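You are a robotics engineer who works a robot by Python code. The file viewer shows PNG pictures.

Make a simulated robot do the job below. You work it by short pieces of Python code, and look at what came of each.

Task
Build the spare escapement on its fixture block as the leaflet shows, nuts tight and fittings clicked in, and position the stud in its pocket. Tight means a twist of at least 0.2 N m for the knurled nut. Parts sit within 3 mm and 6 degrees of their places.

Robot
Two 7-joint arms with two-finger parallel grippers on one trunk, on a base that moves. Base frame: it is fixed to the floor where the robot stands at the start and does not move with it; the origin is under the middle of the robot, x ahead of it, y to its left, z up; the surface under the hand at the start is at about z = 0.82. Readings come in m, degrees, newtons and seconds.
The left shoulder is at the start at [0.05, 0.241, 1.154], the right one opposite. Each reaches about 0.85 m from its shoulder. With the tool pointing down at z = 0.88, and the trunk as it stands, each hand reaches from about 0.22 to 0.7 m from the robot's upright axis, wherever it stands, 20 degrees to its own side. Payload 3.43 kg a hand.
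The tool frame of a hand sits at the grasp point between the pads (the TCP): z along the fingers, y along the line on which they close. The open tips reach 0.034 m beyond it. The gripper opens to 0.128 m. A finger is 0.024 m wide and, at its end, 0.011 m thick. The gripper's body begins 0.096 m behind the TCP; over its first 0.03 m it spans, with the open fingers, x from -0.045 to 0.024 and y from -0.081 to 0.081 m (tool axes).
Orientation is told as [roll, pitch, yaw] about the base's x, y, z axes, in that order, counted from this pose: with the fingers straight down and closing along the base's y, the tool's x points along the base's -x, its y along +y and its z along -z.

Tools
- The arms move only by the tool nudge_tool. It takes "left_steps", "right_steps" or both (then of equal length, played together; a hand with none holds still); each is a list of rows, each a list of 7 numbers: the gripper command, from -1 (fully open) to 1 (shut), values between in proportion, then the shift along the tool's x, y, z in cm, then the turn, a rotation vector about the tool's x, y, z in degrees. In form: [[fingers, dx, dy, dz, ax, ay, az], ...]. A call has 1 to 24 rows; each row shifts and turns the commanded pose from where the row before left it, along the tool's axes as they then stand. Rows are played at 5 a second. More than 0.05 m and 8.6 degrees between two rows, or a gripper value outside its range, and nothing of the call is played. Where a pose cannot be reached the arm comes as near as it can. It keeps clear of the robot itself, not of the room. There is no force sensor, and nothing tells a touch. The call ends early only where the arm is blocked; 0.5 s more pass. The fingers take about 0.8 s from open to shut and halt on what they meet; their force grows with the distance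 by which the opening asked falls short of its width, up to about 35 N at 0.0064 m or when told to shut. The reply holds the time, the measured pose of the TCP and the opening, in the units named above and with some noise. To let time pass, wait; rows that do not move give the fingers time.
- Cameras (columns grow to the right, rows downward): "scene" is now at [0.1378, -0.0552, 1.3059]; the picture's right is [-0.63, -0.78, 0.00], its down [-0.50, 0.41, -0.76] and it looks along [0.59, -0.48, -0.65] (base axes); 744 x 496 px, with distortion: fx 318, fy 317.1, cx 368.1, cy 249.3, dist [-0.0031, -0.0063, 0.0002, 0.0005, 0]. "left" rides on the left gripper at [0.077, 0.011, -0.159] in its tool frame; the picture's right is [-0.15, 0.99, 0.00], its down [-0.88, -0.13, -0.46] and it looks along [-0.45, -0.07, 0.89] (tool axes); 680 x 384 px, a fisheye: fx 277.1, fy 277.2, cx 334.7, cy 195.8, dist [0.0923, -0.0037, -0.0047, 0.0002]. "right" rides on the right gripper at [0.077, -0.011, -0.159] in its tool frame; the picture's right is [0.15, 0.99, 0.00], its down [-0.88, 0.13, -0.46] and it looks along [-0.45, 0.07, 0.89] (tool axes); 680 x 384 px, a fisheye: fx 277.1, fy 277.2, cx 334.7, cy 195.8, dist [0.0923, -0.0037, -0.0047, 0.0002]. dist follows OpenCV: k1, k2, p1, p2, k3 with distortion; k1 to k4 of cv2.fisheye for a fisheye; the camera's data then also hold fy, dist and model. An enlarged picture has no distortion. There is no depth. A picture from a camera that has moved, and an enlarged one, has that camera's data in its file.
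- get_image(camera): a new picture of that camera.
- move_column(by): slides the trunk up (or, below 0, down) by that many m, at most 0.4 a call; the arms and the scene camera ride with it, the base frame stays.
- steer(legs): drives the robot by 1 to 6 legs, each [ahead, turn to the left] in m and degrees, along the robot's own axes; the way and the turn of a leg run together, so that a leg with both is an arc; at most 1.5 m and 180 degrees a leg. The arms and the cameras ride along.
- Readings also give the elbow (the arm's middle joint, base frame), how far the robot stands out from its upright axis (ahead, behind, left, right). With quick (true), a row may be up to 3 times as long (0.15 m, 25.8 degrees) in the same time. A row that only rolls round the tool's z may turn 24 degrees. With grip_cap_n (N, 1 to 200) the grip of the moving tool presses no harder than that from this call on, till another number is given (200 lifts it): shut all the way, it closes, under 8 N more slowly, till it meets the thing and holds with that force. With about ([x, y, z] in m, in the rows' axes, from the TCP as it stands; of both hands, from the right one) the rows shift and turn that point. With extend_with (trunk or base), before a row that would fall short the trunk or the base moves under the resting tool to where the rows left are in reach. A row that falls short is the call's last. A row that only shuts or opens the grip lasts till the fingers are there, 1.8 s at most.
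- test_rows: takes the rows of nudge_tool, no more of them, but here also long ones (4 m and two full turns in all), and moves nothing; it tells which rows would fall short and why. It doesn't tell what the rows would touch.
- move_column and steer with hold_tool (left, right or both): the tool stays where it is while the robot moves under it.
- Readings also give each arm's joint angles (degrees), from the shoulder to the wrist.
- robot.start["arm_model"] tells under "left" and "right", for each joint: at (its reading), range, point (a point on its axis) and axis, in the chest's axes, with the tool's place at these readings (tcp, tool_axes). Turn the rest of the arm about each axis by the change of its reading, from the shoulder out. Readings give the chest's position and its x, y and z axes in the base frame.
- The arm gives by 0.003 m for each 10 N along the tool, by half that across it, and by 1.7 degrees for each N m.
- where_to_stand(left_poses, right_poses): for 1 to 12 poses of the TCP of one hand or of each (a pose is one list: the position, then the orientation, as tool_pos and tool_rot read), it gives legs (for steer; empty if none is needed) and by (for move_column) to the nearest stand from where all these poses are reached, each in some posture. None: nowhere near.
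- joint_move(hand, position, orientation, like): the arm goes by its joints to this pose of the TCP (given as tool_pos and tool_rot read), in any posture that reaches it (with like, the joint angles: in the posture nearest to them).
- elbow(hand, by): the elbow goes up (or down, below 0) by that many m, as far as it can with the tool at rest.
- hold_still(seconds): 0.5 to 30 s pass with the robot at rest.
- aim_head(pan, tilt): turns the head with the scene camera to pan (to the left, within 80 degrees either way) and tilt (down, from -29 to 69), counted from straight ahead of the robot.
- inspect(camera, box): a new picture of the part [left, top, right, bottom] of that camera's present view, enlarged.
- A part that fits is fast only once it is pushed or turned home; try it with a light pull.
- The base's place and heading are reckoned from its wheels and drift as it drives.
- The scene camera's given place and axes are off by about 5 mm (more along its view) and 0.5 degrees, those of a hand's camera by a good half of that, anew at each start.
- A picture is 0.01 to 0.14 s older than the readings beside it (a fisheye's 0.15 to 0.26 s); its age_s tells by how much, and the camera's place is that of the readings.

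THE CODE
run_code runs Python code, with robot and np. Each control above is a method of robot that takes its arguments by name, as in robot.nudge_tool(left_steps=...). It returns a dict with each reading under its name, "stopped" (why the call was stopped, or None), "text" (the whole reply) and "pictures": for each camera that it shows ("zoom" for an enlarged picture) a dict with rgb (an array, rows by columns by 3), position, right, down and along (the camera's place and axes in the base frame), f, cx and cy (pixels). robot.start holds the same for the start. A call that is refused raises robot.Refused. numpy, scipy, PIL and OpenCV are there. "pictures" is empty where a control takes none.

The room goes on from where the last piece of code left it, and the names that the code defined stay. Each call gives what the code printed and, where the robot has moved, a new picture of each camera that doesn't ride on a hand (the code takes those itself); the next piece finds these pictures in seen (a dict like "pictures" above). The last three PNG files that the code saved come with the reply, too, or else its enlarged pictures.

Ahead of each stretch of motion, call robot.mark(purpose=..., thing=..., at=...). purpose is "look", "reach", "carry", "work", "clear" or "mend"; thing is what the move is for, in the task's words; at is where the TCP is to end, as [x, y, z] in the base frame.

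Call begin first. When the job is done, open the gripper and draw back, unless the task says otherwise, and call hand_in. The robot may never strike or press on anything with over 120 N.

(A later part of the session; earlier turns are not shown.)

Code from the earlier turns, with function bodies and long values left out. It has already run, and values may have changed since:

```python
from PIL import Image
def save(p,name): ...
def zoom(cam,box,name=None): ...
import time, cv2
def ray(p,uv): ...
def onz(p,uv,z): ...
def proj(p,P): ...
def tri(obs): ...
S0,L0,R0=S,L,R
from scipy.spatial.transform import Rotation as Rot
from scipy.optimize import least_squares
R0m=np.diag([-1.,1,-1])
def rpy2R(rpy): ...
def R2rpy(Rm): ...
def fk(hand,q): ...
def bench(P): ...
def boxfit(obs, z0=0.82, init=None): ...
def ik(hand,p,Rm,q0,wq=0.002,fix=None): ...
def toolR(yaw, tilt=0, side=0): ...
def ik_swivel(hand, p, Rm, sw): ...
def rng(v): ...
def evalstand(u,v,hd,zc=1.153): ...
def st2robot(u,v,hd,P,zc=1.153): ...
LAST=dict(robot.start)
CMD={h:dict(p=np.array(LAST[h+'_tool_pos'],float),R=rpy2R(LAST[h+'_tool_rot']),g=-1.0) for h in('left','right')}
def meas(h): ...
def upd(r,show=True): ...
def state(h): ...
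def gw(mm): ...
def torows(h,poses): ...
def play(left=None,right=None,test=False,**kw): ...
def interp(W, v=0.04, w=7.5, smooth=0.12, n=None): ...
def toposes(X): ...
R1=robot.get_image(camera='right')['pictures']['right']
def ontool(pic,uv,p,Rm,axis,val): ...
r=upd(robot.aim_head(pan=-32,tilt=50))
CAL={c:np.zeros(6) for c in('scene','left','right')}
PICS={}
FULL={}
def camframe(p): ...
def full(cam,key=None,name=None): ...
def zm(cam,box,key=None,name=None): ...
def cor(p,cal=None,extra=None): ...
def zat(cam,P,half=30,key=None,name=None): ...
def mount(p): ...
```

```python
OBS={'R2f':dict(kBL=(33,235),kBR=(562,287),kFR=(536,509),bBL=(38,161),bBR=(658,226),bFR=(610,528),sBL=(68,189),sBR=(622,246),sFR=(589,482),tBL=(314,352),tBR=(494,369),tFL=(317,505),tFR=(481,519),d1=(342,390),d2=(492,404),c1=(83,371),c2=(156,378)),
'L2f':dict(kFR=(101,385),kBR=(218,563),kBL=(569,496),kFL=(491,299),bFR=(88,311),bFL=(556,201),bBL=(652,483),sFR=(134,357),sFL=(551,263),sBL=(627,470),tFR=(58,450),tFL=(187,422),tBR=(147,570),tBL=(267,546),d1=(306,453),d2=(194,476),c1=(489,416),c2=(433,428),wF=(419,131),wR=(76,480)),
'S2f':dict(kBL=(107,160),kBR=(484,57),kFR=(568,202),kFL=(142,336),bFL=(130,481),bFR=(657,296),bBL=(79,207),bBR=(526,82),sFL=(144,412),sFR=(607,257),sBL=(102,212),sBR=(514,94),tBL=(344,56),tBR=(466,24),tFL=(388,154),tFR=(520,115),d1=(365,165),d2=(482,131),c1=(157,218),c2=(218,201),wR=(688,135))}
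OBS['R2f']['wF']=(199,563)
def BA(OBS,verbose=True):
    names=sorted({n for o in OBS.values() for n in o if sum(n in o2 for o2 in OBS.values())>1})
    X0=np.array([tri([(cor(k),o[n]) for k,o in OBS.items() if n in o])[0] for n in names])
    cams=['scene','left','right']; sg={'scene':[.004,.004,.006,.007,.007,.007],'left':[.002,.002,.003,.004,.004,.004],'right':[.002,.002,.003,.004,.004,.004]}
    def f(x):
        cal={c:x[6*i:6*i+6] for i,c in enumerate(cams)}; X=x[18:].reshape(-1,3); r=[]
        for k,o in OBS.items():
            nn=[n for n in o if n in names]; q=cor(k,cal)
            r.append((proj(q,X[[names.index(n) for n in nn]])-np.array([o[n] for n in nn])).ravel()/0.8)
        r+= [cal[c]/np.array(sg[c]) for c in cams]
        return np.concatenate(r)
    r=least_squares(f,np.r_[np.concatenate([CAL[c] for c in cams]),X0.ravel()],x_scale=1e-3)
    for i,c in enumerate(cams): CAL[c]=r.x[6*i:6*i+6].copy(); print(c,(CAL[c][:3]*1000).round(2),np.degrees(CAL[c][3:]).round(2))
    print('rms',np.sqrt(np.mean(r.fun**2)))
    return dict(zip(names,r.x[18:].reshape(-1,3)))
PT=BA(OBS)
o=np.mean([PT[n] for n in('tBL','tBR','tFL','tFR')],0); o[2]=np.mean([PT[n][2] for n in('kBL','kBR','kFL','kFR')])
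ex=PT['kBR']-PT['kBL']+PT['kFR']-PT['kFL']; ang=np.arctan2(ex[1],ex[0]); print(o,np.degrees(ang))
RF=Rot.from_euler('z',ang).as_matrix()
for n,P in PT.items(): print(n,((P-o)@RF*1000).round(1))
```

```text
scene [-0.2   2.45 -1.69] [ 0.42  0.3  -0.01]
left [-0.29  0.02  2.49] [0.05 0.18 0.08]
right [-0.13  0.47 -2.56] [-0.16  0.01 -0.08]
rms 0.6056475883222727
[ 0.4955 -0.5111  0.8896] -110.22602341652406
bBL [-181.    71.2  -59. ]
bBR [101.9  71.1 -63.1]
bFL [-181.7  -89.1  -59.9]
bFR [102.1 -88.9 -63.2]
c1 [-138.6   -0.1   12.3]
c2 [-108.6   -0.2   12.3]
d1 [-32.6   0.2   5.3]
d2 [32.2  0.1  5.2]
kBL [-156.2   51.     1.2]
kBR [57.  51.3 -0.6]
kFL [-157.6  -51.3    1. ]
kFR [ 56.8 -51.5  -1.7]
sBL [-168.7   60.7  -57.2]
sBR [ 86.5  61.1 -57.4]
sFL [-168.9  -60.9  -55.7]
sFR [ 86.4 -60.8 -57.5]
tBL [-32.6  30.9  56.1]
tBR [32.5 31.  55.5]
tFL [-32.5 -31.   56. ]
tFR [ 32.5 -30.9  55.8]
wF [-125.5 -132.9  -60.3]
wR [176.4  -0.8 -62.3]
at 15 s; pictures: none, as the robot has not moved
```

```python
from scipy.ndimage import map_coordinates, gaussian_filter
# solids in mm, part frame. box: (x0,x1,y0,y1,z0,z1,flags)  cyl: (x,y,z0,z1,r,flags)  circ: (x,y,z,r) ; flags t top, v vertical, b bottom, '' only hides
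def samples(sol,oc,ns=14):
    P=[];T=[]
    for s in sol:
        k=s[0]
        if k=='box':
            x0,x1,y0,y1,z0,z1,fl=s[1:8]; n=s[8] if len(s)>8 else ns; C=np.array([(x0,y0),(x1,y0),(x1,y1),(x0,y1)],float)
            for i in range(4):
                a_,b_=C[i],C[(i+1)%4]; t=((np.arange(n)+.5)/n*.9+.05)[:,None]
                for z,f_ in((z1,'t'),(z0,'b')):
                    if f_ in fl: P.append(np.c_[a_+(b_-a_)*t,np.full(n,z)]); T.append(np.tile(np.r_[b_-a_,0]/np.linalg.norm(b_-a_),(n,1)))
                if 'v' in fl:
                    t=np.linspace(.2,.8,5); P.append(np.c_[np.tile(a_,(5,1)),z0+(z1-z0)*t]); T.append(np.tile([0,0,1.],(5,1)))
        elif k in('cyl','circ'):
            if k=='cyl': x,y,z0,z1,r,fl=s[1:7]
            else: x,y,z1,r=s[1:5]; fl='t'; z0=z1
            th=np.arange(20)/20*2*np.pi
            for z,f_ in((z1,'t'),(z0,'b')):
                if f_ in fl: P.append(np.c_[x+r*np.cos(th),y+r*np.sin(th),np.full(20,z)]); T.append(np.c_[-np.sin(th),np.cos(th),0*th])
            if 'v' in fl:
                d=oc[:2]-[x,y]; a0=np.arctan2(d[1],d[0]); da=np.arccos(min(1,r/max(np.linalg.norm(d),1e-6))); n=8
                for a_ in(a0+da,a0-da):
                    P.append(np.c_[np.full(n,x+r*np.cos(a_)),np.full(n,y+r*np.sin(a_)),z0+(z1-z0)*np.linspace(.1,.9,n)]); T.append(np.tile([0,0,1.],(n,1)))
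        elif k=='seg':
            a_,b_=np.array(s[1],float),np.array(s[2],float); n=s[3] if len(s)>3 else ns; t=((np.arange(n)+.5)/n)[:,None]
            P.append(a_+(b_-a_)*t); T.append(np.tile((b_-a_)/np.linalg.norm(b_-a_),(n,1)))
    return (np.vstack(P),np.vstack(T)) if P else (np.zeros((0,3)),np.zeros((0,3)))
def hidden(sol,oc,P,e=0.15):
    D=P-oc; hid=np.zeros(len(P),bool)
    with np.errstate(all='ignore'):
        for s in sol:
            if s[0]=='box':
                lo=np.array([s[1],s[3],s[5]])+e; hi=np.array([s[2],s[4],s[6]])-e
                t0=(lo-oc)/D; t1=(hi-oc)/D; ta=np.minimum(t0,t1).max(1); tb=np.maximum(t0,t1).min(1)
            elif s[0]=='cyl':
                x,y,z0,z1,r=s[1:6]; q=oc[:2]-[x,y]; A=(D[:,:2]**2).sum(1); B=D[:,:2]@q; Cc=q@q-(r-e)**2; ds=B*B-A*Cc
                sq=np.sqrt(ds); u0=(z0+e-oc[2])/D[:,2]; u1=(z1-e-oc[2])/D[:,2]
                ta=np.maximum((-B-sq)/A,np.minimum(u0,u1)); tb=np.minimum((-B+sq)/A,np.maximum(u0,u1))
            else: continue
            hid|=(ta<tb)&(ta<1)&(tb>0)
    return hid
MOUNT={'right':None,'left':None}
def gripsol(w,m=1.5):
    h=w*500; S_=[('box',-46,25,-67,67,-150,-95,''),('cyl',0,0,-260,-150,42,'')] 
    for sg in(1,-1):
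        for z0,z1,th in((-100,-10,19),(-10,34+m,13)):
            y0,y1=sorted((sg*(h-m),sg*(h+th+m))); S_.append(('box',-12-m,12+m,y0,y1,z0,z1,''))
    return S_
def gimg(p):
    if '_g' not in p: p['_g']=gaussian_filter(np.sqrt(p['rgb'].astype(np.float32)+6)*16,(0.8,0.8,0))
    return p['_g']
def evalmodel(q,objs):
    out=[]
    for Rm,t,sol in objs:
        oc=Rm.T@(q['position']-t)*1000; P,T=samples(sol,oc); out.append((P@Rm.T/1000+t,T@Rm.T))
    return np.vstack([o_[0] for o_ in out]),np.vstack([o_[1] for o_ in out])
def visible(p,q,objs,P,hands=True):
    vis=np.ones(len(P),bool); oo=list(objs)
    for Rm,t,sol in oo: vis&=~hidden(sol,Rm.T@(q['position']-t)*1000,(P-t)@Rm*1000)
    if hands and 'tool' in p:
        t,Rm=toolof(p); vis&=~hidden(gripsol(p['w'],hands if hands is not True else 1.5),Rm.T@(q['position']-t)*1000,(P-t)@Rm*1000)
    return vis&((P-q['position'])@q['along']>0.02)
NOM={'right':(np.array([77,-11,-159.])/1000,Rot.from_rotvec([-22.33,-19.32,79.93],degrees=True).as_matrix()),'left':(np.array([77,11,-159.])/1000,Rot.from_rotvec([-20.05,-23.42,96.29],degrees=True).as_matrix())}
def toolof(p):
    Rc,o=p['F']; t,M=NOM[p['cam']]; Rm=Rc@M.T; return o-Rm@t,Rm
def search(p,q,objs,Rs,thr=2.0,hands=True):
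    P,T=evalmodel(q,objs); vis=visible(p,q,objs,P,hands); uv=proj(q,P); tt=proj(q,P+T*1e-4)-uv; tt/=np.maximum(np.linalg.norm(tt,axis=1,keepdims=True),1e-9); nn=np.c_[-tt[:,1],tt[:,0]]
    G_=gimg(p); H,Wd=G_.shape[:2]; vis&=(uv[:,0]>3)&(uv[:,0]<Wd-4)&(uv[:,1]>3)&(uv[:,1]<H-4)
    idx=np.where(vis)[0]; s=np.arange(-Rs-1,Rs+1.01,0.5); prof=0
    for k in(-1.5,0,1.5):
        X=uv[idx,None]+nn[idx,None]*s[None,:,None]+tt[idx,None]*k
        prof=prof+np.stack([map_coordinates(G_[...,c],[X[...,1],X[...,0]],order=1,mode='nearest') for c in range(3)],-1)/3
    g=np.linalg.norm(prof[:,4:]-prof[:,:-4],axis=-1)/2; s2=s[2:-2]
    j=np.argmax(g*np.exp(-0.5*(s2/(Rs*0.9))**2),1); ar=np.arange(len(idx))
    for _ in range(3):
        j=np.clip(j,1,len(s2)-2); j=j+(g[ar,j+1]>g[ar,j])*1-((g[ar,j-1]>g[ar,j])&(g[ar,j+1]<=g[ar,j]))*1
    ok=(j>0)&(j<len(s2)-1); j=np.clip(j,1,len(s2)-2); a_,b_,c_=g[ar,j-1],g[ar,j],g[ar,j+1]
    off=s2[j]+0.5*np.clip(0.5*(a_-c_)/np.minimum(a_-2*b_+c_,-1e-6),-1,1); ok&=b_>thr
    return idx[ok],(uv[idx]+nn[idx]*off[:,None])[ok],nn[idx][ok],np.minimum(b_[ok]/10,1)**.5,len(idx)
def efit(fn,x0,keys,Rs=(10,6,3,2.5),prior=None,xs=None,quiet=False,hands=True):
    # fn(x,key)->(camera dict, objs)
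    x=np.array(x0,float)
    for R_ in Rs:
        M={k:search(PICS[k],*fn(x,k),R_,hands=hands) for k in keys}
        def f(x):
            r=[]
            for k in keys:
                q,objs=fn(x,k); idx,px,nn,w,_=M[k]; P,_=evalmodel(q,objs)
                e=((proj(q,P[idx])-px)*nn).sum(1); c=max(R_/4,0.7)
                r.append(w*np.sign(e)*c*np.sqrt(np.log1p((e/c)**2)))
            if prior is not None: r.append(prior(x))
            return np.concatenate(r)
        res=least_squares(f,x,x_scale=xs if xs is not None else 'jac',max_nfev=15,diff_step=None); x=res.x
    if not quiet:
        for k in keys:
            q,objs=fn(x,k); idx,px,nn,w,nv=M[k]; e=((proj(q,evalmodel(q,objs)[0][idx])-px)*nn).sum(1)
            print('  %s: %d/%d edges, median |e| %.2f px, inl %.2f'%(k,len(idx),nv,np.median(abs(e)) if len(e) else -1,np.mean(abs(e)<1.2) if len(e) else 0))
    efit.res=res
    return x
def overlay(k,q,objs,name,extra=None,crop=None,sc=1,hands=True):
    p=PICS[k]; im=p['rgb'].copy()
    if sc!=1: im=cv2.resize(im,None,fx=sc,fy=sc,interpolation=cv2.INTER_CUBIC)
    if objs:
        P,T=evalmodel(q,objs); vis=visible(p,q,objs,P,hands)
        for u in (proj(q,P[vis])+.5)*sc-.5:
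            if abs(u).max()<1e4: cv2.circle(im,(int(u[0]*16),int(u[1]*16)),14,(0,255,255),-1,cv2.LINE_AA,4)
    if extra is not None:
        for u in (proj(q,np.array(extra).reshape(-1,3))+.5)*sc-.5: cv2.drawMarker(im,(int(round(u[0])),int(round(u[1]))),(255,0,255),cv2.MARKER_CROSS,9,1)
    if crop: im=im[int(crop[1]*sc):int(crop[3]*sc),int(crop[0]*sc):int(crop[2]*sc)]
    if name: Image.fromarray(im).save(name)
    return im
def Rz(a): return Rot.from_euler('z',a,degrees=True).as_matrix()
FD=dict(x0=-157,x1=57,hw=51.3,bx0=-181.5,bx1=102,by0=-89,by1=71,bz=-61,sx=32.5,sy=31,sr=2.9,sh=56,c1=-138.6,c2=-108.6)
def fixsol(d=None):
    d=d or FD
    S_=[('box',d['x0'],d['x1'],-d['hw'],d['hw'],d['bz'],0,'tv',24),('box',d['bx0'],d['bx1'],d['by0'],d['by1'],d['bz']-8,d['bz'],'t',24)]
    for sx in(-1,1):
        for sy in(-1,1): S_.append(('cyl',sx*d['sx'],sy*d['sy'],4,d['sh']-3,d['sr'],'v'))
    S_+=[('box',-156,-68,-80,-58,d['bz'],-44,''),('box',64,88,-44,44,d['bz'],-44,'')]
    return S_
FK=['x0','x1','hw','bx0','bx1','by0','by1','bz','sx','sy','sr']
FX=np.array([*(o*1000),np.degrees(ang)])
def fixobj(X=None,d=None):
    X=FX if X is None else X
    return (Rz(X[3]),X[:3]/1000,fixsol(d))
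CS=np.array([1e-3]*3+[np.pi/180]*3)
def unpack(x):
    return x[:4],dict(FD,**dict(zip(FK,x[4:15]))),{c:x[15+6*i:21+6*i]*CS for i,c in enumerate(('scene','left','right'))}
def fn(x,k):
    X,d,cal=unpack(x); return cor(k,cal),[fixobj(X,d)]
SG=np.array([3,3,6,.35,.35,.35]+[1.7,1.7,3,.2,.2,.2]*2)
x0=np.r_[FX,[FD[k] for k in FK],np.concatenate([CAL[c]/CS for c in('scene','left','right')])]
t0=time.time()
x=efit(fn,x0,['S2f','L2f','R2f'],Rs=(6,4,3,2.5),prior=lambda x:x[15:]/SG*1.5)
print(time.time()-t0); X,d,cal=unpack(x); print(X,{k:round(float(v),2) for k,v in d.items()}); print({c:(v/CS).round(2) for c,v in cal.items()})
for k,n in zip(['S2f','L2f','R2f'],'abc'): overlay(k,*fn(x,k),n+'.png')
```

```text
S2f: 239/240 edges, median |e| 0.16 px, inl 0.93
  L2f: 245/247 edges, median |e| 0.16 px, inl 0.94
  R2f: 209/223 edges, median |e| 0.26 px, inl 0.90
4.069199085235596
[ 495.6753 -511.4636  890.2491 -110.2057] {'x0': -156.26, 'x1': 57.41, 'hw': 51.25, 'bx0': -181.41, 'bx1': 102.0, 'by0': -89.47, 'by1': 71.37, 'bz': -61.42, 'sx': 32.42, 'sy': 30.85, 'sr': 2.93, 'sh': 56.0, 'c1': -138.6, 'c2': -108.6}
{'scene': array([ 0.16, -1.05, -0.69,  0.13,  0.3 , -0.26]), 'left': array([-0.16, -0.92,  1.74, -0.27,  0.03,  0.11]), 'right': array([-0.14, -0.07, -2.41, -0.16,  0.09,  0.02])}
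at 15 s; pictures: a.png, b.png, c.png
```

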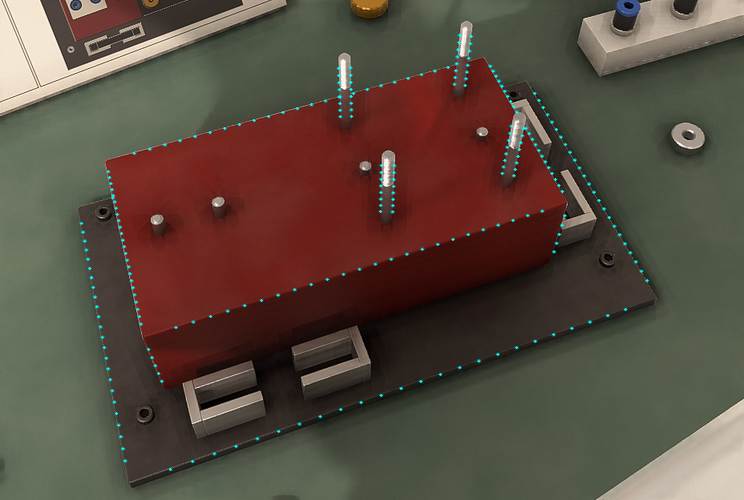

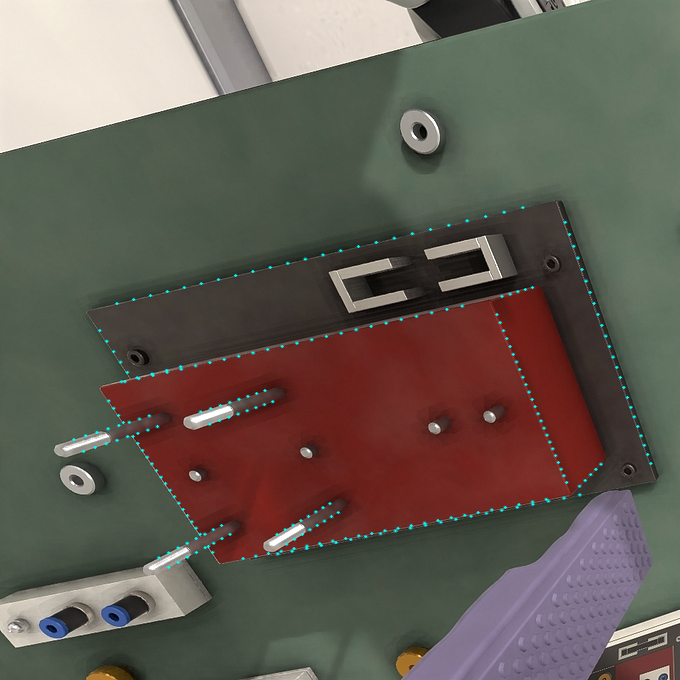

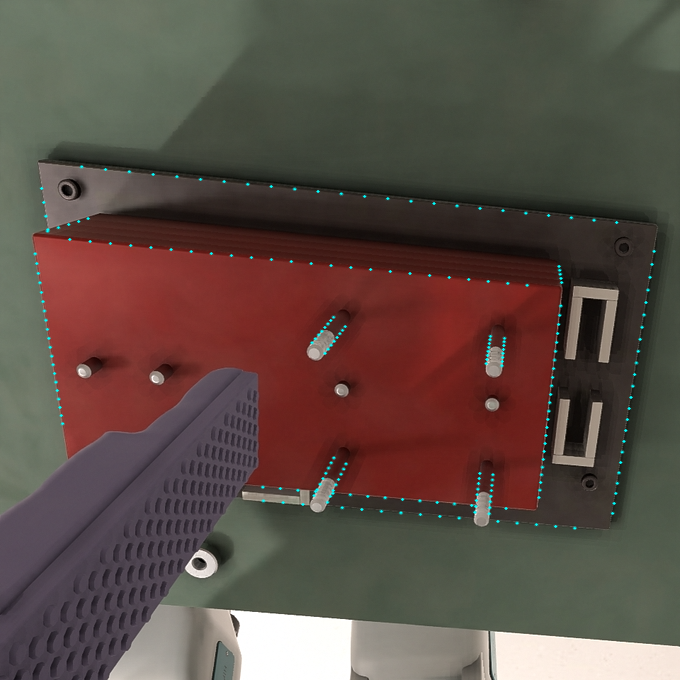

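```python
FX,FD,_c=X.copy(),d,cal; CAL.update(_c)
zm('right',[175,125,290,240],'Rfa'); zm('right',[385,150,500,265],'Rfb')
def fingersol(w,tip=34,hx=12):
    h=w*500; S_=[]
    for sg in(1,-1):
        for x_ in(hx,-hx): S_.append(('seg',(x_,sg*h,-30),(x_,sg*h,tip-2),16))
        S_.append(('seg',(-hx+2,sg*h,tip),(hx-2,sg*h,tip),10))
    return S_
for k,n in(('Rfa','a'),('Rfb','b')):
    t,Rm=toolof(PICS[k]); overlay(k,cor(k),[(Rm,t,fingersol(PICS[k]['w']))],n+'.png',hands=False)
```

```text
at 15 s; pictures: a.png, b.png
```

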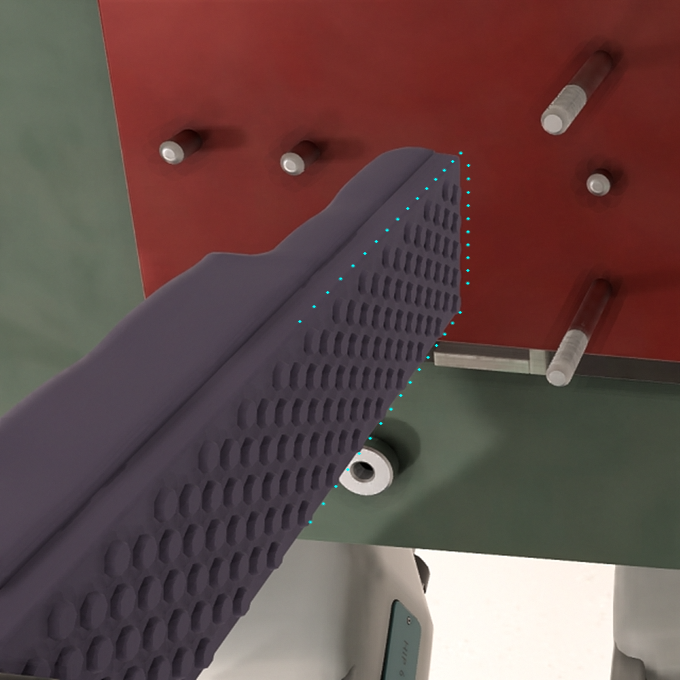

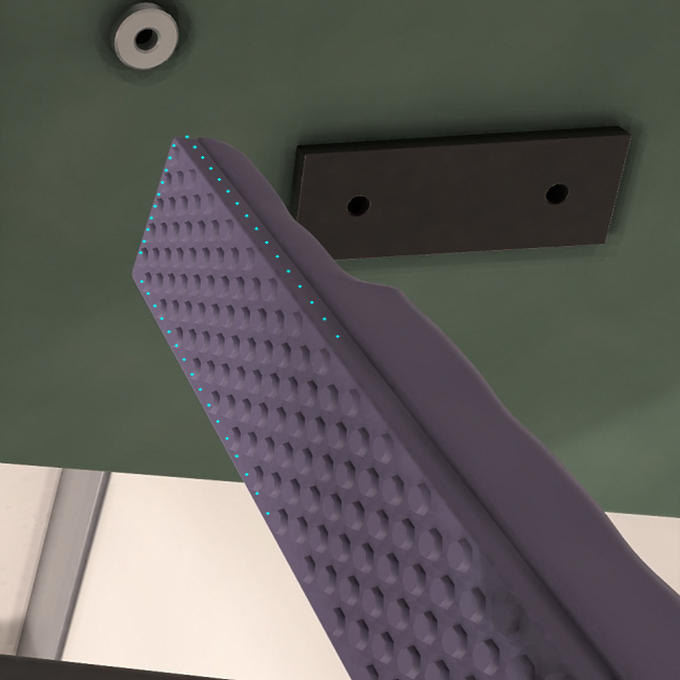

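```python
H0=FX[3]+90
def W2B(P): return np.array(P,float)@Rz(FX[3]).T/1000+FX[:3]/1000
def B2W(P): return (np.array(P,float)*1000-FX[:3])@Rz(FX[3])
ZT=0.8205
zm('scene',[355,125,460,195],'S2a','a.png')
zm('scene',[430,120,560,210],'S2b','b.png')
zm('right',[440,0,620,130],'R2b','c.png')
```

```text
at 15 s; pictures: a.png, b.png, c.png
```

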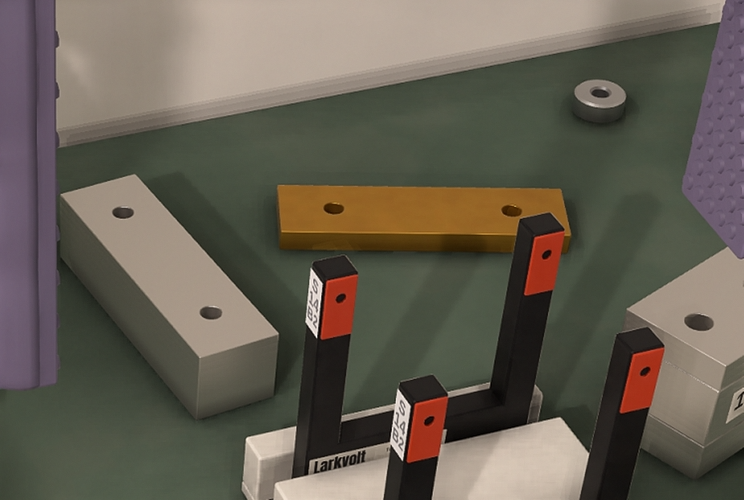

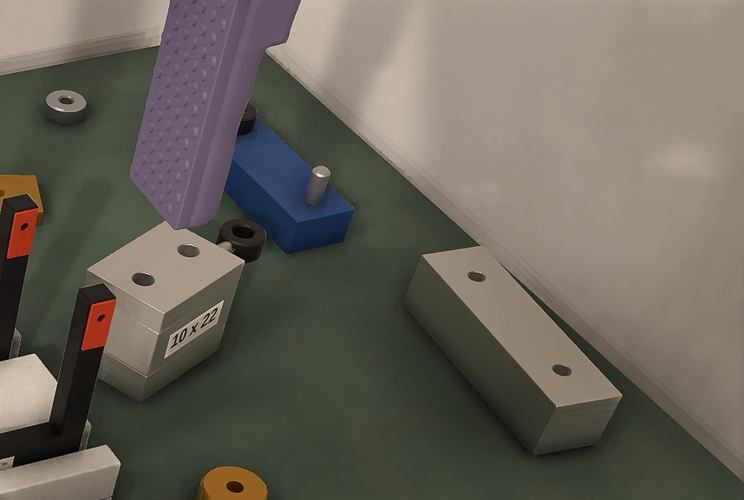

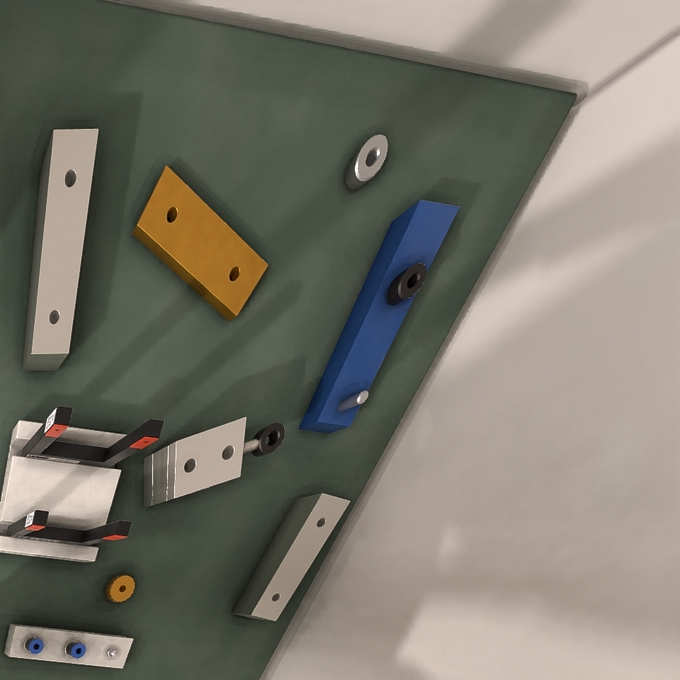

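```python
def barsol(L,Wd,H,hx1,hx2,hy,r): return [('box',-L/2,L/2,-Wd/2,Wd/2,0,H,'tv'),('circ',hx1,hy,H,r),('circ',hx2,hy,H,r)]
def init2(obs1,obs2,z):
    A=tri([(cor(k),uv) for k,uv in obs1])[0] if len(obs1)>1 else onz(cor(obs1[0][0]),obs1[0][1],z)
    B=tri([(cor(k),uv) for k,uv in obs2])[0] if len(obs2)>1 else onz(cor(obs2[0][0]),obs2[0][1],z)
    print('  holes',A,B,np.linalg.norm(A-B))
    return [*((A+B)[:2]*500),np.degrees(np.arctan2(*(B-A)[1::-1]))]
PART={}
def fitbar(name,c0,dims,keys,Rs=(10,6,4,2.5),shift=True):
    # dims L,W,H,hx1,hx2,hy,r ; each view may shift a little
    n=len(keys)
    def fn(x,k):
        i=keys.index(k); return cor(k,extra=np.r_[x[11+2*i:13+2*i]/1000,0,0,0,0]),[(Rz(x[2]),np.r_[x[:2],x[3]]/1000,barsol(*x[4:11]))]
    x=efit(fn,np.r_[c0,ZT*1000,dims,np.zeros(2*n)],keys,Rs=Rs,prior=lambda x:np.r_[x[11:]/1.0,(x[3]-ZT*1000)/0.5])
    print(name,'xy yaw z',x[:4].round(2),'dims',x[4:11].round(2),'shift',x[11:].round(2),'W',B2W(np.r_[x[:2],x[3]]/1000).round(1),'yawb',round(x[2]-H0,1))
    PART[name]=x[:11]; return x,fn
c0=init2([('S2a',(333,208)),('R2b',(171,215))],[('S2a',(511,211)),('R2b',(235,274))],.828)
x,fnb=fitbar('brass',c0,[105,30,8,-32.5,32.5,0,3.4],['S2a','R2b']); xb=x
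c0=init2([('S2a',(210,312)),('R2b',(54,317))],[('S2a',(123,212)),('R2b',(70,178))],.845)
x,fn1=fitbar('railL',c0,[105,30,25,-32.5,32.5,0,3.4],['S2a','R2b'])
c0=init2([('S2b',(562,370)),('R2b',(276,597))],[('S2b',(477,276)),('R2b',(321,523))],.845)
x2,fn2=fitbar('railR',c0,[105,30,25,-32.5,32.5,0,3.4],['S2b','R2b'])
overlay('S2a',cor('S2a'),fnb(xb,'S2a')[1]+fn1(x,'S2a')[1],'a.png')
print('corner',B2W(tri([(cor('R2b'),(577,94)),(cor('S2'),(464,126))])[0]))
print('bench edges',B2W(onz(cor('R2b'),[(577,94),(105,0),(259,679),(400,415)],ZT)).round(0), B2W(onz(cor('S2b'),[(0,75),(160,45),(270,54),(744,490)],ZT)).round(0))
print('wall corner',B2W(onz(cor('R2b'),[(590,96)],ZT)).round(0))
```

```text
holes [ 0.7838 -0.8348  0.8297] [ 0.7418 -0.8846  0.8291] 0.0651299884858234
  S2a: 110/111 edges, median |e| 0.15 px, inl 0.98
  R2b: 111/111 edges, median |e| 0.08 px, inl 1.00
brass xy yaw z [ 763.33 -860.32 -130.75  820.5 ] dims [104.37  29.98   7.58 -32.3   32.37   0.09   3.49] shift [ 0.43  0.55 -0.34  0.1 ] W [234.9 371.7 -69.7] yawb -110.5
  holes [ 0.7473 -0.7412  0.8473] [ 0.8102 -0.7567  0.847 ] 0.06476253693018708
  S2a: 110/111 edges, median |e| 0.16 px, inl 1.00
  R2b: 107/111 edges, median |e| 0.11 px, inl 0.97
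railL xy yaw z [ 778.99 -749.18  -13.78  820.5 ] dims [104.41  29.68  25.66 -32.33  32.38   0.01   3.55] shift [ 0.38  0.43 -0.31  0.06] W [125.2 348.  -69.7] yawb 6.4
  holes [ 0.4937 -0.9466  0.8465] [ 0.5513 -0.9734  0.8477] 0.06349761679961442
  S2b: 111/111 edges, median |e| 0.15 px, inl 1.00
  R2b: 111/111 edges, median |e| 0.13 px, inl 0.95
railR xy yaw z [ 522.82 -959.55  -25.88  820.5 ] dims [104.09  29.63  26.63 -32.18  32.3    0.01   3.45] shift [-0.2  -0.05  0.17  0.06] W [411.1 180.2 -69.7] yawb -5.7
corner [433.9092 449.6744 -53.6573]
bench edges [[462. 465. -70.]
 [129. 466. -70.]
 [463.  64. -70.]
 [460. 300. -70.]] [[321. 466. -70.]
 [414. 465. -70.]
 [464. 439. -70.]
 [460.  85. -70.]]
wall corner [[472. 465. -70.]]
at 15 s; pictures: a.png
```

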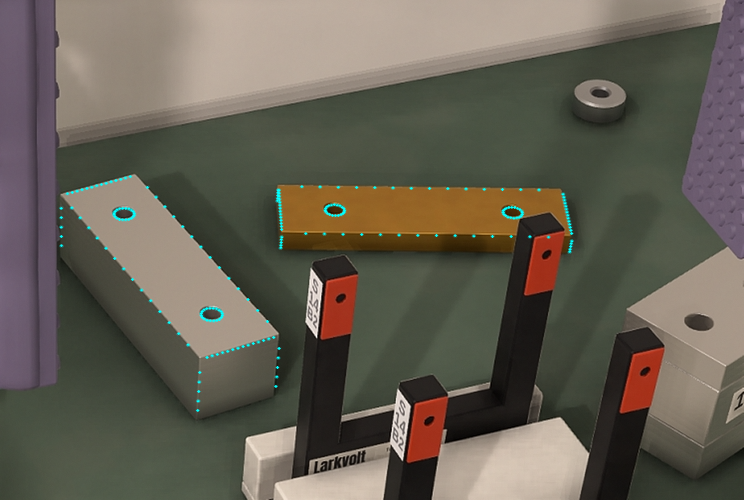

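```python
def camtool(h): return toolof(full(h))
def ang3(Rm,near=0):
    e_=Rot.from_matrix(Rm@R0m.T).as_euler('ZYX',degrees=True)
    return np.array([near+(e_[0]-near+180)%360-180,-e_[1],e_[2]])
YAW={'right':157.,'left':-23.}
def sync(h,show=True):
    p,Rm=camtool(h); c=CMD[h]
    if show: print(h,'cam-tool minus cmd (W mm)',((p-c['p'])@Rz(FX[3])*1000).round(2),(Rot.from_matrix(Rm@c['R'].T).as_rotvec(degrees=True)@Rz(FX[3])).round(2),' reading minus cam',((meas(h)[0]-p)@Rz(FX[3])*1000).round(2))
    c['p'],c['R']=p,Rm
def dev(h):
    p,Rm=camtool(h); c=CMD[h]; dp=(p-c['p'])@Rz(FX[3])*1000; dr=Rot.from_matrix(Rm@c['R'].T).as_rotvec(degrees=True)@Rz(FX[3])
    print(h,'dev W mm',dp.round(2),'deg',dr.round(2),'| reading-cam',((meas(h)[0]-p)@Rz(FX[3])*1000).round(2),'w %.1f'%(LAST[h+'_grip_width']*1000),'q',np.round(LAST[h+'_joint angles']).astype(int).tolist(),'elbow W',B2W(LAST[h+'_elbow']).round(0),'chest %.3f t %.1f'%(LAST['chest position'][2],LAST['time_s']))
    return dp,dr
def cur(h):
    a_=ang3(CMD[h]['R'],YAW[h]); YAW[h]=a_[0]; return np.r_[CMD[h]['p'],a_,CMD[h]['g']]
def path(h,WP,**kw): return interp([cur(h)]+[list(w) for w in WP],**kw)
def run(right=None,left=None,check=True,**kw):
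    A={h:toposes(X) for h,X in(('left',left),('right',right)) if X is not None}
    if check:
        n=max(len(v) for v in A.values()); B={h:v+[v[-1]]*(n-len(v)) for h,v in A.items()}
        idx=np.unique(np.linspace(0,n-1,min(n,24)).round().astype(int))
        r=robot.test_rows(**{h+'_steps':torows(h,[v[i] for i in idx]) for h,v in B.items()})
        if 'every row is in reach' not in r['text']: print('NOT RUN:',r['text']); raise RuntimeError('unreachable')
    r=play(**A,**kw)
    for h,X in(('left',left),('right',right)):
        if X is not None: YAW[h]=X[-1][3]
    if r.get('stopped'): raise RuntimeError('stopped')
    return r
def grasp(c,zlow,ztop,yaw,tilt,side=0):
    # TCP pose with the finger's lowest corner at zlow and the pad's overlap (up to ztop) centred over c
    Rm=toolR(yaw,tilt,side); xs,zs=np.meshgrid(np.linspace(-12,12,97),np.linspace(-20,34,217)); Pp=np.c_[xs.ravel(),0*xs.ravel(),zs.ravel()]@Rm.T/1000
    z0=Pp[:,2].min(); m=Pp[Pp[:,2]<=z0+ztop-zlow].mean(0)
    return np.array([c[0]-m[0],c[1]-m[1],zlow-z0,yaw,tilt,side])
def up(w,dz,g=None):
    w=np.array(w,float).copy(); w[2]+=dz
    return w if g is None else np.r_[w[:6],g]
for h in('left','right'): sync(h)
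b_=PART['brass']; g=grasp(b_[:2]/1000,ZT+.001,ZT+.008,b_[2]+270,-24); print(g)
hov=up(g,0.055,-1)
X=path('right',[np.r_[(cur('right')[:2]*.25+hov[:2]*.75),1.02,hov[3:]],hov]); print(len(X))
robot.mark(purpose='reach',thing='brass strip',at=g[:3].tolist())
r=run(right=X); dev('right'); print(r['text'])
full('right',name='a.png'); zat('right',np.r_[b_[:2]/1000,.828],75,'Rb1','b.png')
```

```text
left cam-tool minus cmd (W mm) [-0.38 -1.47 -0.83] [0.03 0.05 0.02]  reading minus cam [0.38 1.47 0.83]
right cam-tool minus cmd (W mm) [0.51 0.01 0.34] [ 0.03 -0.06 -0.02]  reading minus cam [-0.51 -0.01 -0.34]
[  0.7579  -0.8557   0.8574 139.2462 -24.       0.    ]
12
right dev W mm [ 1.12 -1.5   0.33] deg [-0.1  -0.17  0.04] | reading-cam [-0.5   1.04  0.53] w 128.2 q [90, 42, -98, 40, -97, 64, 33] elbow W [225. -23. 263.] chest 1.157 t 18.0
time_s: 18.0
left_tool_pos: [0.6244, -0.2094, 1.1022]
left_tool_rot: [-0.1, 0.2, -23.2]
left_grip_width: 0.1282
left_joint angles: [115.2, 26.0, -91.3, 89.4, -67.2, 99.7, -130.0]
left_elbow: [0.5221, 0.0688, 1.2799]
right_tool_pos: [0.7573, -0.8561, 0.9133]
right_tool_rot: [0.2, 23.9, 139.4]
right_grip_width: 0.1282
right_joint angles: [89.6, 42.3, -97.5, 39.5, -97.2, 64.5, 33.2]
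right_elbow: [0.3964, -0.7147, 1.1534]
right joints allow a turn about the tool's z of: [140.0, -200.0]
trunk travel left (down, up): [-0.326, 0.075]
robot x, y, heading: [0.1679, -0.2478, -7.8]
stands out: [0.731, 0.28, 0.419, 0.599]
chest position: [0.1641, -0.2457, 1.1567]
chest axes: [[0.9905, -0.1374, 0.0], [0.1374, 0.9905, 0.0], [0.0, 0.0, 1.0]]
head pan, tilt: [-32.1, 49.9]
at 18 s; pictures: scene, a.png, b.png
```

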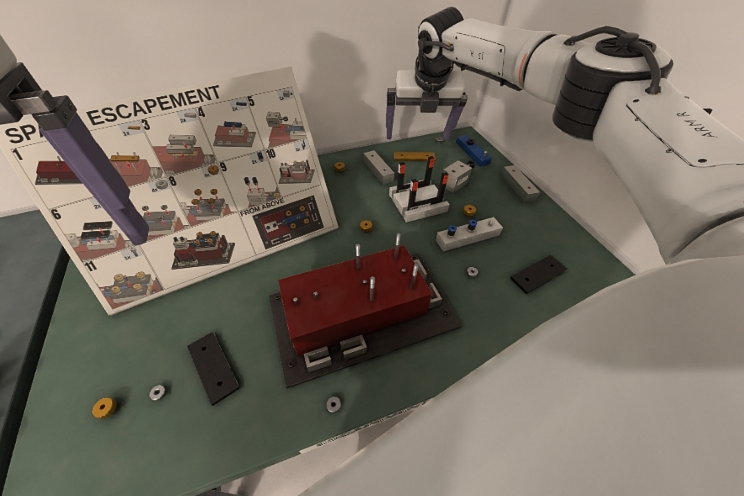

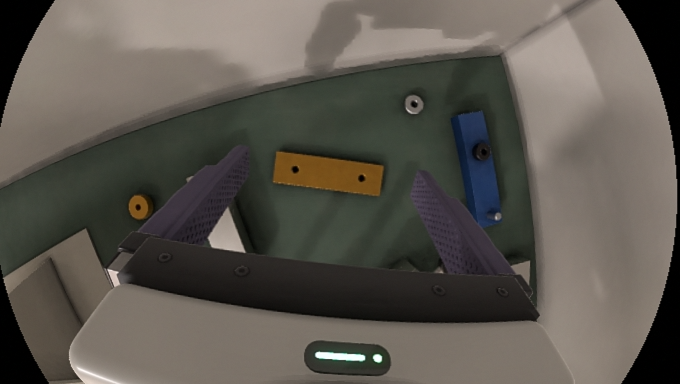

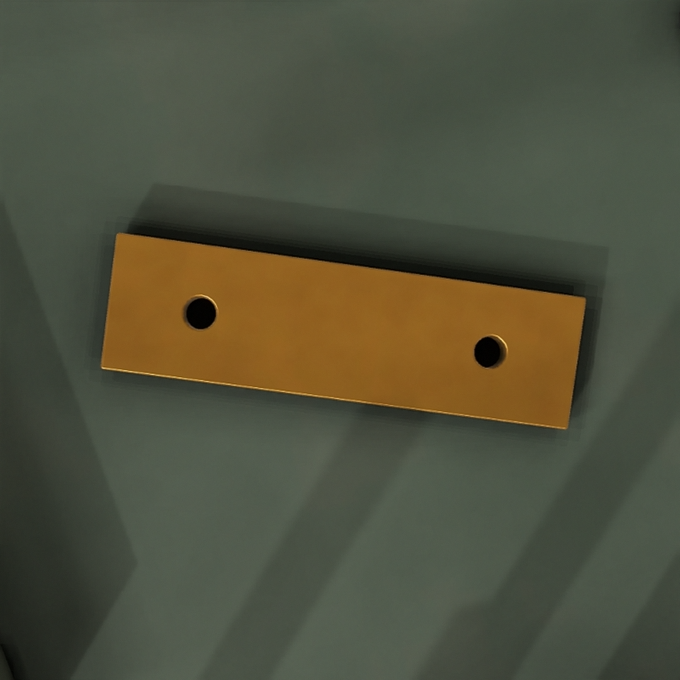

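```python
def fitpose(sol,x0,keys,zs=None,Rs=(12,7,4,2.5),tiltfree=False,quiet=False,others=(),hands=True):
    # x: x,y,z (mm), yaw ; zs: sigma of z prior (None=free)
    x0=np.array(x0,float)
    if tiltfree and len(x0)==4: x0=np.r_[x0,0,0]
    def fn(x,k): return cor(k),[(poseR(x),x[:3]/1000,sol)]+list(others)
    return efit(fn,x0,keys,Rs=Rs,prior=(lambda x:np.array([(x[2]-x0[2])/zs])) if zs else None,quiet=quiet,hands=hands)
def poseR(x): return Rz(x[3])@(Rot.from_rotvec([x[4],x[5],0],degrees=True).as_matrix() if len(x)>4 else np.eye(3))
def obj(x,sol): return (poseR(x),np.array(x[:3])/1000,sol)
BR=barsol(104.5,30,8,-32.4,32.4,0,3.5)
xb=fitpose(BR,[b_[0],b_[1],ZT*1000,b_[2]],['Rb1'],Rs=(20,10,5,2.5)); print(xb, b_[:4])
x,_=fitbar('brass1',[xb[0],xb[1],xb[3]],[104.5,30,8,-32.4,32.4,0,3.5],['Rb1'])
zat('scene',W2B([-40,0,0]),75,'S3f')
xf=fitpose(fixsol(),FX,['S3f'],Rs=(6,3,2.5)); print(xf-FX)
zm('right',[395,75,530,235],'Rb2','a.png'); zm('right',[90,150,200,260],'Rb3','b.png'); zm('right',[430,20,560,120],'Rb4','c.png')
```

```text
Rb1: 99/104 edges, median |e| 0.20 px, inl 0.95
[ 766.0614 -862.9472  818.1717 -130.6039] [ 763.3294 -860.3166 -130.7538  820.5001]
  Rb1: 0/0 edges, median |e| -1.00 px, inl 0.00
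brass1 xy yaw z [ -767.83 -8594.83  -130.6    820.5 ] dims [  68235.93   19507.21 -173048.51  -20906.22   21116.19     -27.27    2178.32] shift [-0.  0.] W [8022.3 1606.2  -69.7] yawb -110.4
  S3f: 222/224 edges, median |e| 0.17 px, inl 0.93
[-0.0399  0.0017  0.105  -0.0128]
at 18 s; pictures: a.png, b.png, c.png
```

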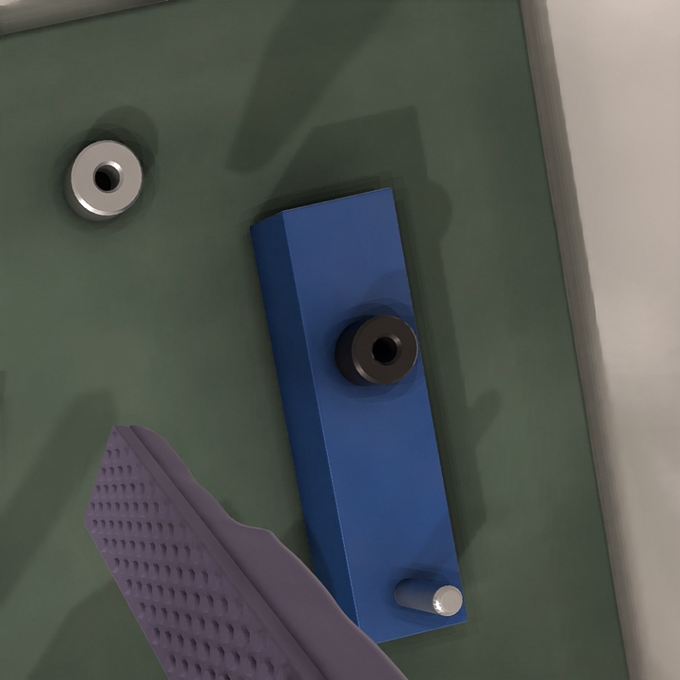

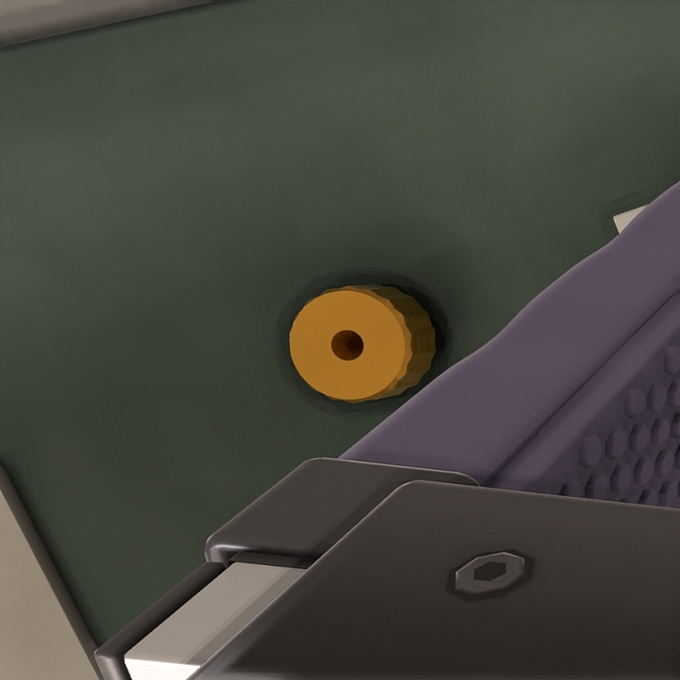

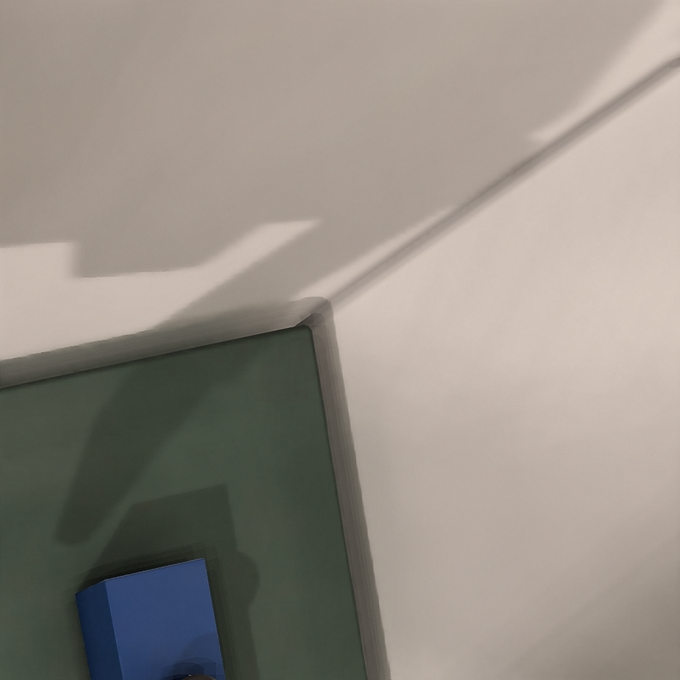

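```python
class Glob:
    def __init__(s): s.P={}; s.sg={}; s.mu={}; s.views={}
    def add(s,n,v,sg=None,mu=None):
        s.P[n]=np.atleast_1d(np.array(v,float))
        if sg is not None: s.sg[n]=np.broadcast_to(np.array(sg,float),s.P[n].shape).copy(); s.mu[n]=s.P[n].copy() if mu is None else np.broadcast_to(np.array(mu,float),s.P[n].shape).copy()
    def see(s,keys,f):
        for k in keys: s.views.setdefault(k,[]).append(f)
    def un(s,x):
        o_={};i=0
        for n,v in s.P.items(): o_[n]=x[i:i+len(v)]; i+=len(v)
        return o_
    def fn(s,x,k):
        P=s.un(x); c=PICS[k]['cam']; e_=P.get('v%s%.1f'%(c,PICS[k]['t']))
        return cor(k,{c:P[c]*CS},None if e_ is None else e_*CS),[f(P) for f in s.views[k]]
    def x(s): return np.concatenate(list(s.P.values()))
    def solve(s,Rs=(5,3,2.5),quiet=False,w=1.5):
        # block-sparse Gauss-Newton
        x=s.x(); names=list(s.P); off=np.cumsum([0]+[len(s.P[n]) for n in names]); 
        class Spy(dict):
            def __getitem__(d,k): d.used.add(k); return dict.__getitem__(d,k)
        use={}
        for k in s.views:
            sp=Spy(s.P); sp.used={PICS[k]['cam']}; [f(sp) for f in s.views[k]]
            vn='v%s%.1f'%(PICS[k]['cam'],PICS[k]['t'])
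            if vn in s.P: sp.used.add(vn)
            use[k]=np.concatenate([np.arange(off[names.index(n)],off[names.index(n)+1]) for n in sp.used])
        for R_ in Rs:
            M={k:search(PICS[k],*s.fn(x,k),R_) for k in s.views}
            def res(x,k):
                q,objs=s.fn(x,k); idx,px,nn,w_,_=M[k]; return ((proj(q,evalmodel(q,objs)[0][idx])-px)*nn).sum(1)
            J={};E={}
            for k in s.views:
                E[k]=res(x,k); J[k]=np.zeros((len(E[k]),len(x)))
                for i in use[k]:
                    y=x.copy(); y[i]+=1e-2; J[k][:,i]=(res(y,k)-E[k])/1e-2
            pw=np.zeros(len(x)); pm=x.copy()
            for n in s.sg:
                sl=slice(off[names.index(n)],off[names.index(n)+1]); pw[sl]=(w/s.sg[n])**2; pm[sl]=s.mu[n]
            Jall=np.vstack(list(J.values())); e0=np.concatenate(list(E.values())); w0=np.concatenate([M[k][3] for k in s.views])**2; dx=np.zeros(len(x)); c=max(R_/4,.7)
            for it in range(12):
                e_=e0+Jall@dx; ww=w0/(1+(e_/c)**2) if it else w0/(1+(e_/R_)**2)
                Hh=Jall.T@(Jall*ww[:,None])+np.diag(pw+1e-6); dx=np.linalg.solve(Hh,-Jall.T@(ww*e0)-pw*(x-pm))
            x=x+dx
        s.P={n:v.copy() for n,v in s.un(x).items()}; s.sd=s.un(np.sqrt(np.diag(np.linalg.inv(Hh)))*w)
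        if not quiet:
            print(' '.join('%s:%d/%.2f'%(k,len(M[k][0]),np.median(abs(res(x,k)))) for k in s.views if len(M[k][0])))
    def show(s,*ns):
        for n in ns or s.P: print(n,s.P[n].round(2).tolist(),'sd',s.sd[n].round(2).tolist())
GB=Glob()
GB.add('scene',CAL['scene']/CS,[3,3,6,.35,.35,.35],0)
for h in('left','right'): GB.add(h,CAL[h]/CS,[1.7,1.7,3,.2,.2,.2],0)
GB.add('FX',FX); GB.add('FD',[FD[k] for k in FK]); GB.add('zt',819,2,820)
GB.see(['S2f','L2f','R2f','S3f'],lambda P:fixobj(P['FX'],dict(FD,**dict(zip(FK,P['FD'])))))
GB.add('brass',[764.5,-861.5,-130.7]); GB.add('brassD',[104.5,30,8,32.4,3.5],[3,3,2,3,1]); GB.add('railD',[104.5,30,26,32.4,3.5],[3,3,3,3,1])
def bar(n,dn): return lambda P:(Rz(P[n][2]),np.r_[P[n][:2],P['zt']]/1000,barsol(P[dn][0],P[dn][1],P[dn][2],-P[dn][3],P[dn][3],0,P[dn][4]))
GB.see(['S2a','R2b','Rb1'],bar('brass','brassD'))
GB.add('railL',PART['railL'][:3]); GB.see(['S2a','R2b'],bar('railL','railD'))
GB.add('railR',PART['railR'][:3]); GB.see(['S2b','R2b'],bar('railR','railD'))
t0=time.time(); GB.solve(Rs=(14,10,6,4,3,2.5,2.5)); print(time.time()-t0); GB.show()
```

```text
S2f:239/0.14 L2f:241/0.18 R2f:223/0.31 S3f:223/0.15 S2a:220/0.14 R2b:329/0.14 Rb1:99/0.12 S2b:111/0.16
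1.046330213546753
scene [0.45, -1.45, -1.85, 0.13, 0.38, -0.29] sd [1.17, 1.37, 1.37, 0.07, 0.05, 0.05]
left [0.23, -0.92, 0.82, -0.35, 0.05, 0.08] sd [1.26, 1.29, 1.53, 0.1, 0.1, 0.08]
right [0.61, -0.59, -4.36, -0.18, 0.25, 0.01] sd [1.14, 0.92, 1.18, 0.08, 0.07, 0.05]
FX [495.78, -513.02, 889.28, -110.2] sd [1.12, 1.11, 1.55, 0.06]
FD [-157.12, 57.69, 51.52, -182.3, 102.92, -89.82, 73.08, -62.07, 32.57, 31.03, 2.94] sd [0.32, 0.18, 0.12, 0.38, 0.29, 0.23, 0.22, 0.31, 0.09, 0.1, 0.05]
zt [819.34] sd [1.55]
brass [765.75, -864.48, -130.59] sd [1.02, 1.16, 0.09]
brassD [105.08, 30.09, 7.47, 32.55, 3.5] sd [0.23, 0.12, 1.42, 0.1, 0.06]
railD [105.04, 29.89, 25.7, 32.53, 3.54] sd [0.24, 0.16, 1.42, 0.12, 0.07]
railL [781.21, -752.31, -13.76] sd [1.06, 1.21, 0.15]
railR [523.39, -965.65, -25.87] sd [0.92, 1.26, 0.21]
at 18 s; pictures: none, as the robot has not moved
```

```python
def apply():
    global FX,FD,ZT,H0
    for c in CAL: CAL[c]=GB.P[c]*CS
    FX=GB.P['FX'].copy(); FD=dict(FD,**dict(zip(FK,GB.P['FD']))); ZT=float(GB.P['zt'][0])/1000; H0=FX[3]+90
apply()
p,Rm=camtool('right'); T18=(p,Rm)
zat('scene',p+[0,0,-.02],42,'S3g')
im=overlay('S3g',cor('S3g'),[(Rm,p,fingersol(.1282)),bar('brass','brassD')(GB.P)],'a.png',hands=False)
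zm('right',[175,125,290,240],'Rfa3'); zm('right',[385,150,500,265],'Rfb3')
for k,n in(('Rfa3','b'),('Rfb3','c')):
    overlay(k,cor(k),[(Rm,p,fingersol(PICS[k]['w']))],n+'.png',hands=False,crop=(340,100,560,400) if n=='b' else (80,90,300,390),sc=2)
```

```text
at 18 s; pictures: a.png, b.png, c.png
```

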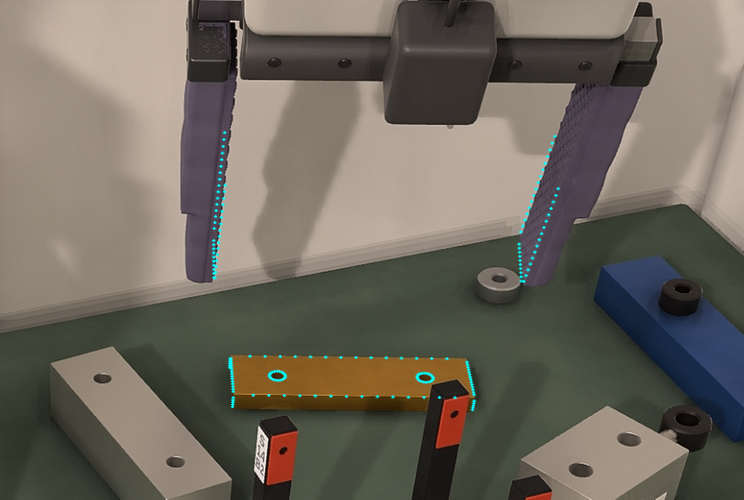

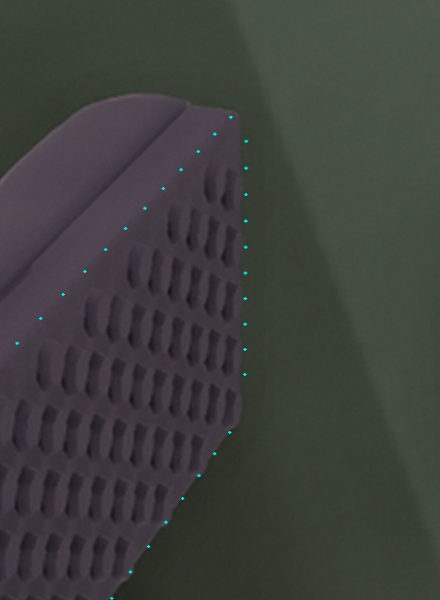

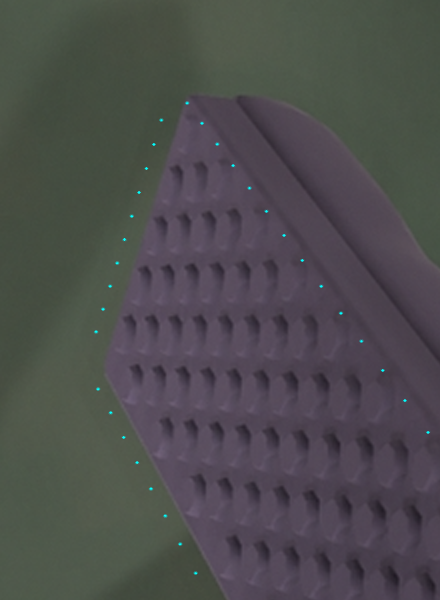

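```python
def hold(X,g,n=1):
    w=np.array(X[-1] if np.ndim(X)>1 else X,float).copy(); w[6]=g; return np.tile(w,(n,1))
def grip(h,g,n=1,**kw):
    return run(**{h:hold(cur(h),g,n)},check=False,**kw)
sync('right')
b_=GB.P['brass']; g=grasp(b_[:2]/1000,ZT+.0012,ZT+.008,b_[2]+270,-24)
X=path('right',[up(g,0.025,-1),up(g,0,-1)],v=0.02,smooth=0.2); print(len(X))
run(right=X); dev('right')
zat('right',np.r_[b_[:2]/1000,.828],100,'Rb5','a.png')
zat('scene',np.r_[b_[:2]/1000,.83],42,'S4g','b.png')
```

```text
right cam-tool minus cmd (W mm) [ 1.11 -1.5   0.33] [-0.1  -0.17  0.04]  reading minus cam [-0.5   1.04  0.53]
5
right dev W mm [-2.28  2.54  5.62] deg [ 0.3  -0.73 -0.13] | reading-cam [1.26 0.12 0.6 ] w 128.2 q [83, 37, -96, 30, -96, 59, 30] elbow W [202. -17. 239.] chest 1.159 t 19.3
at 19 s; pictures: scene, a.png, b.png
```

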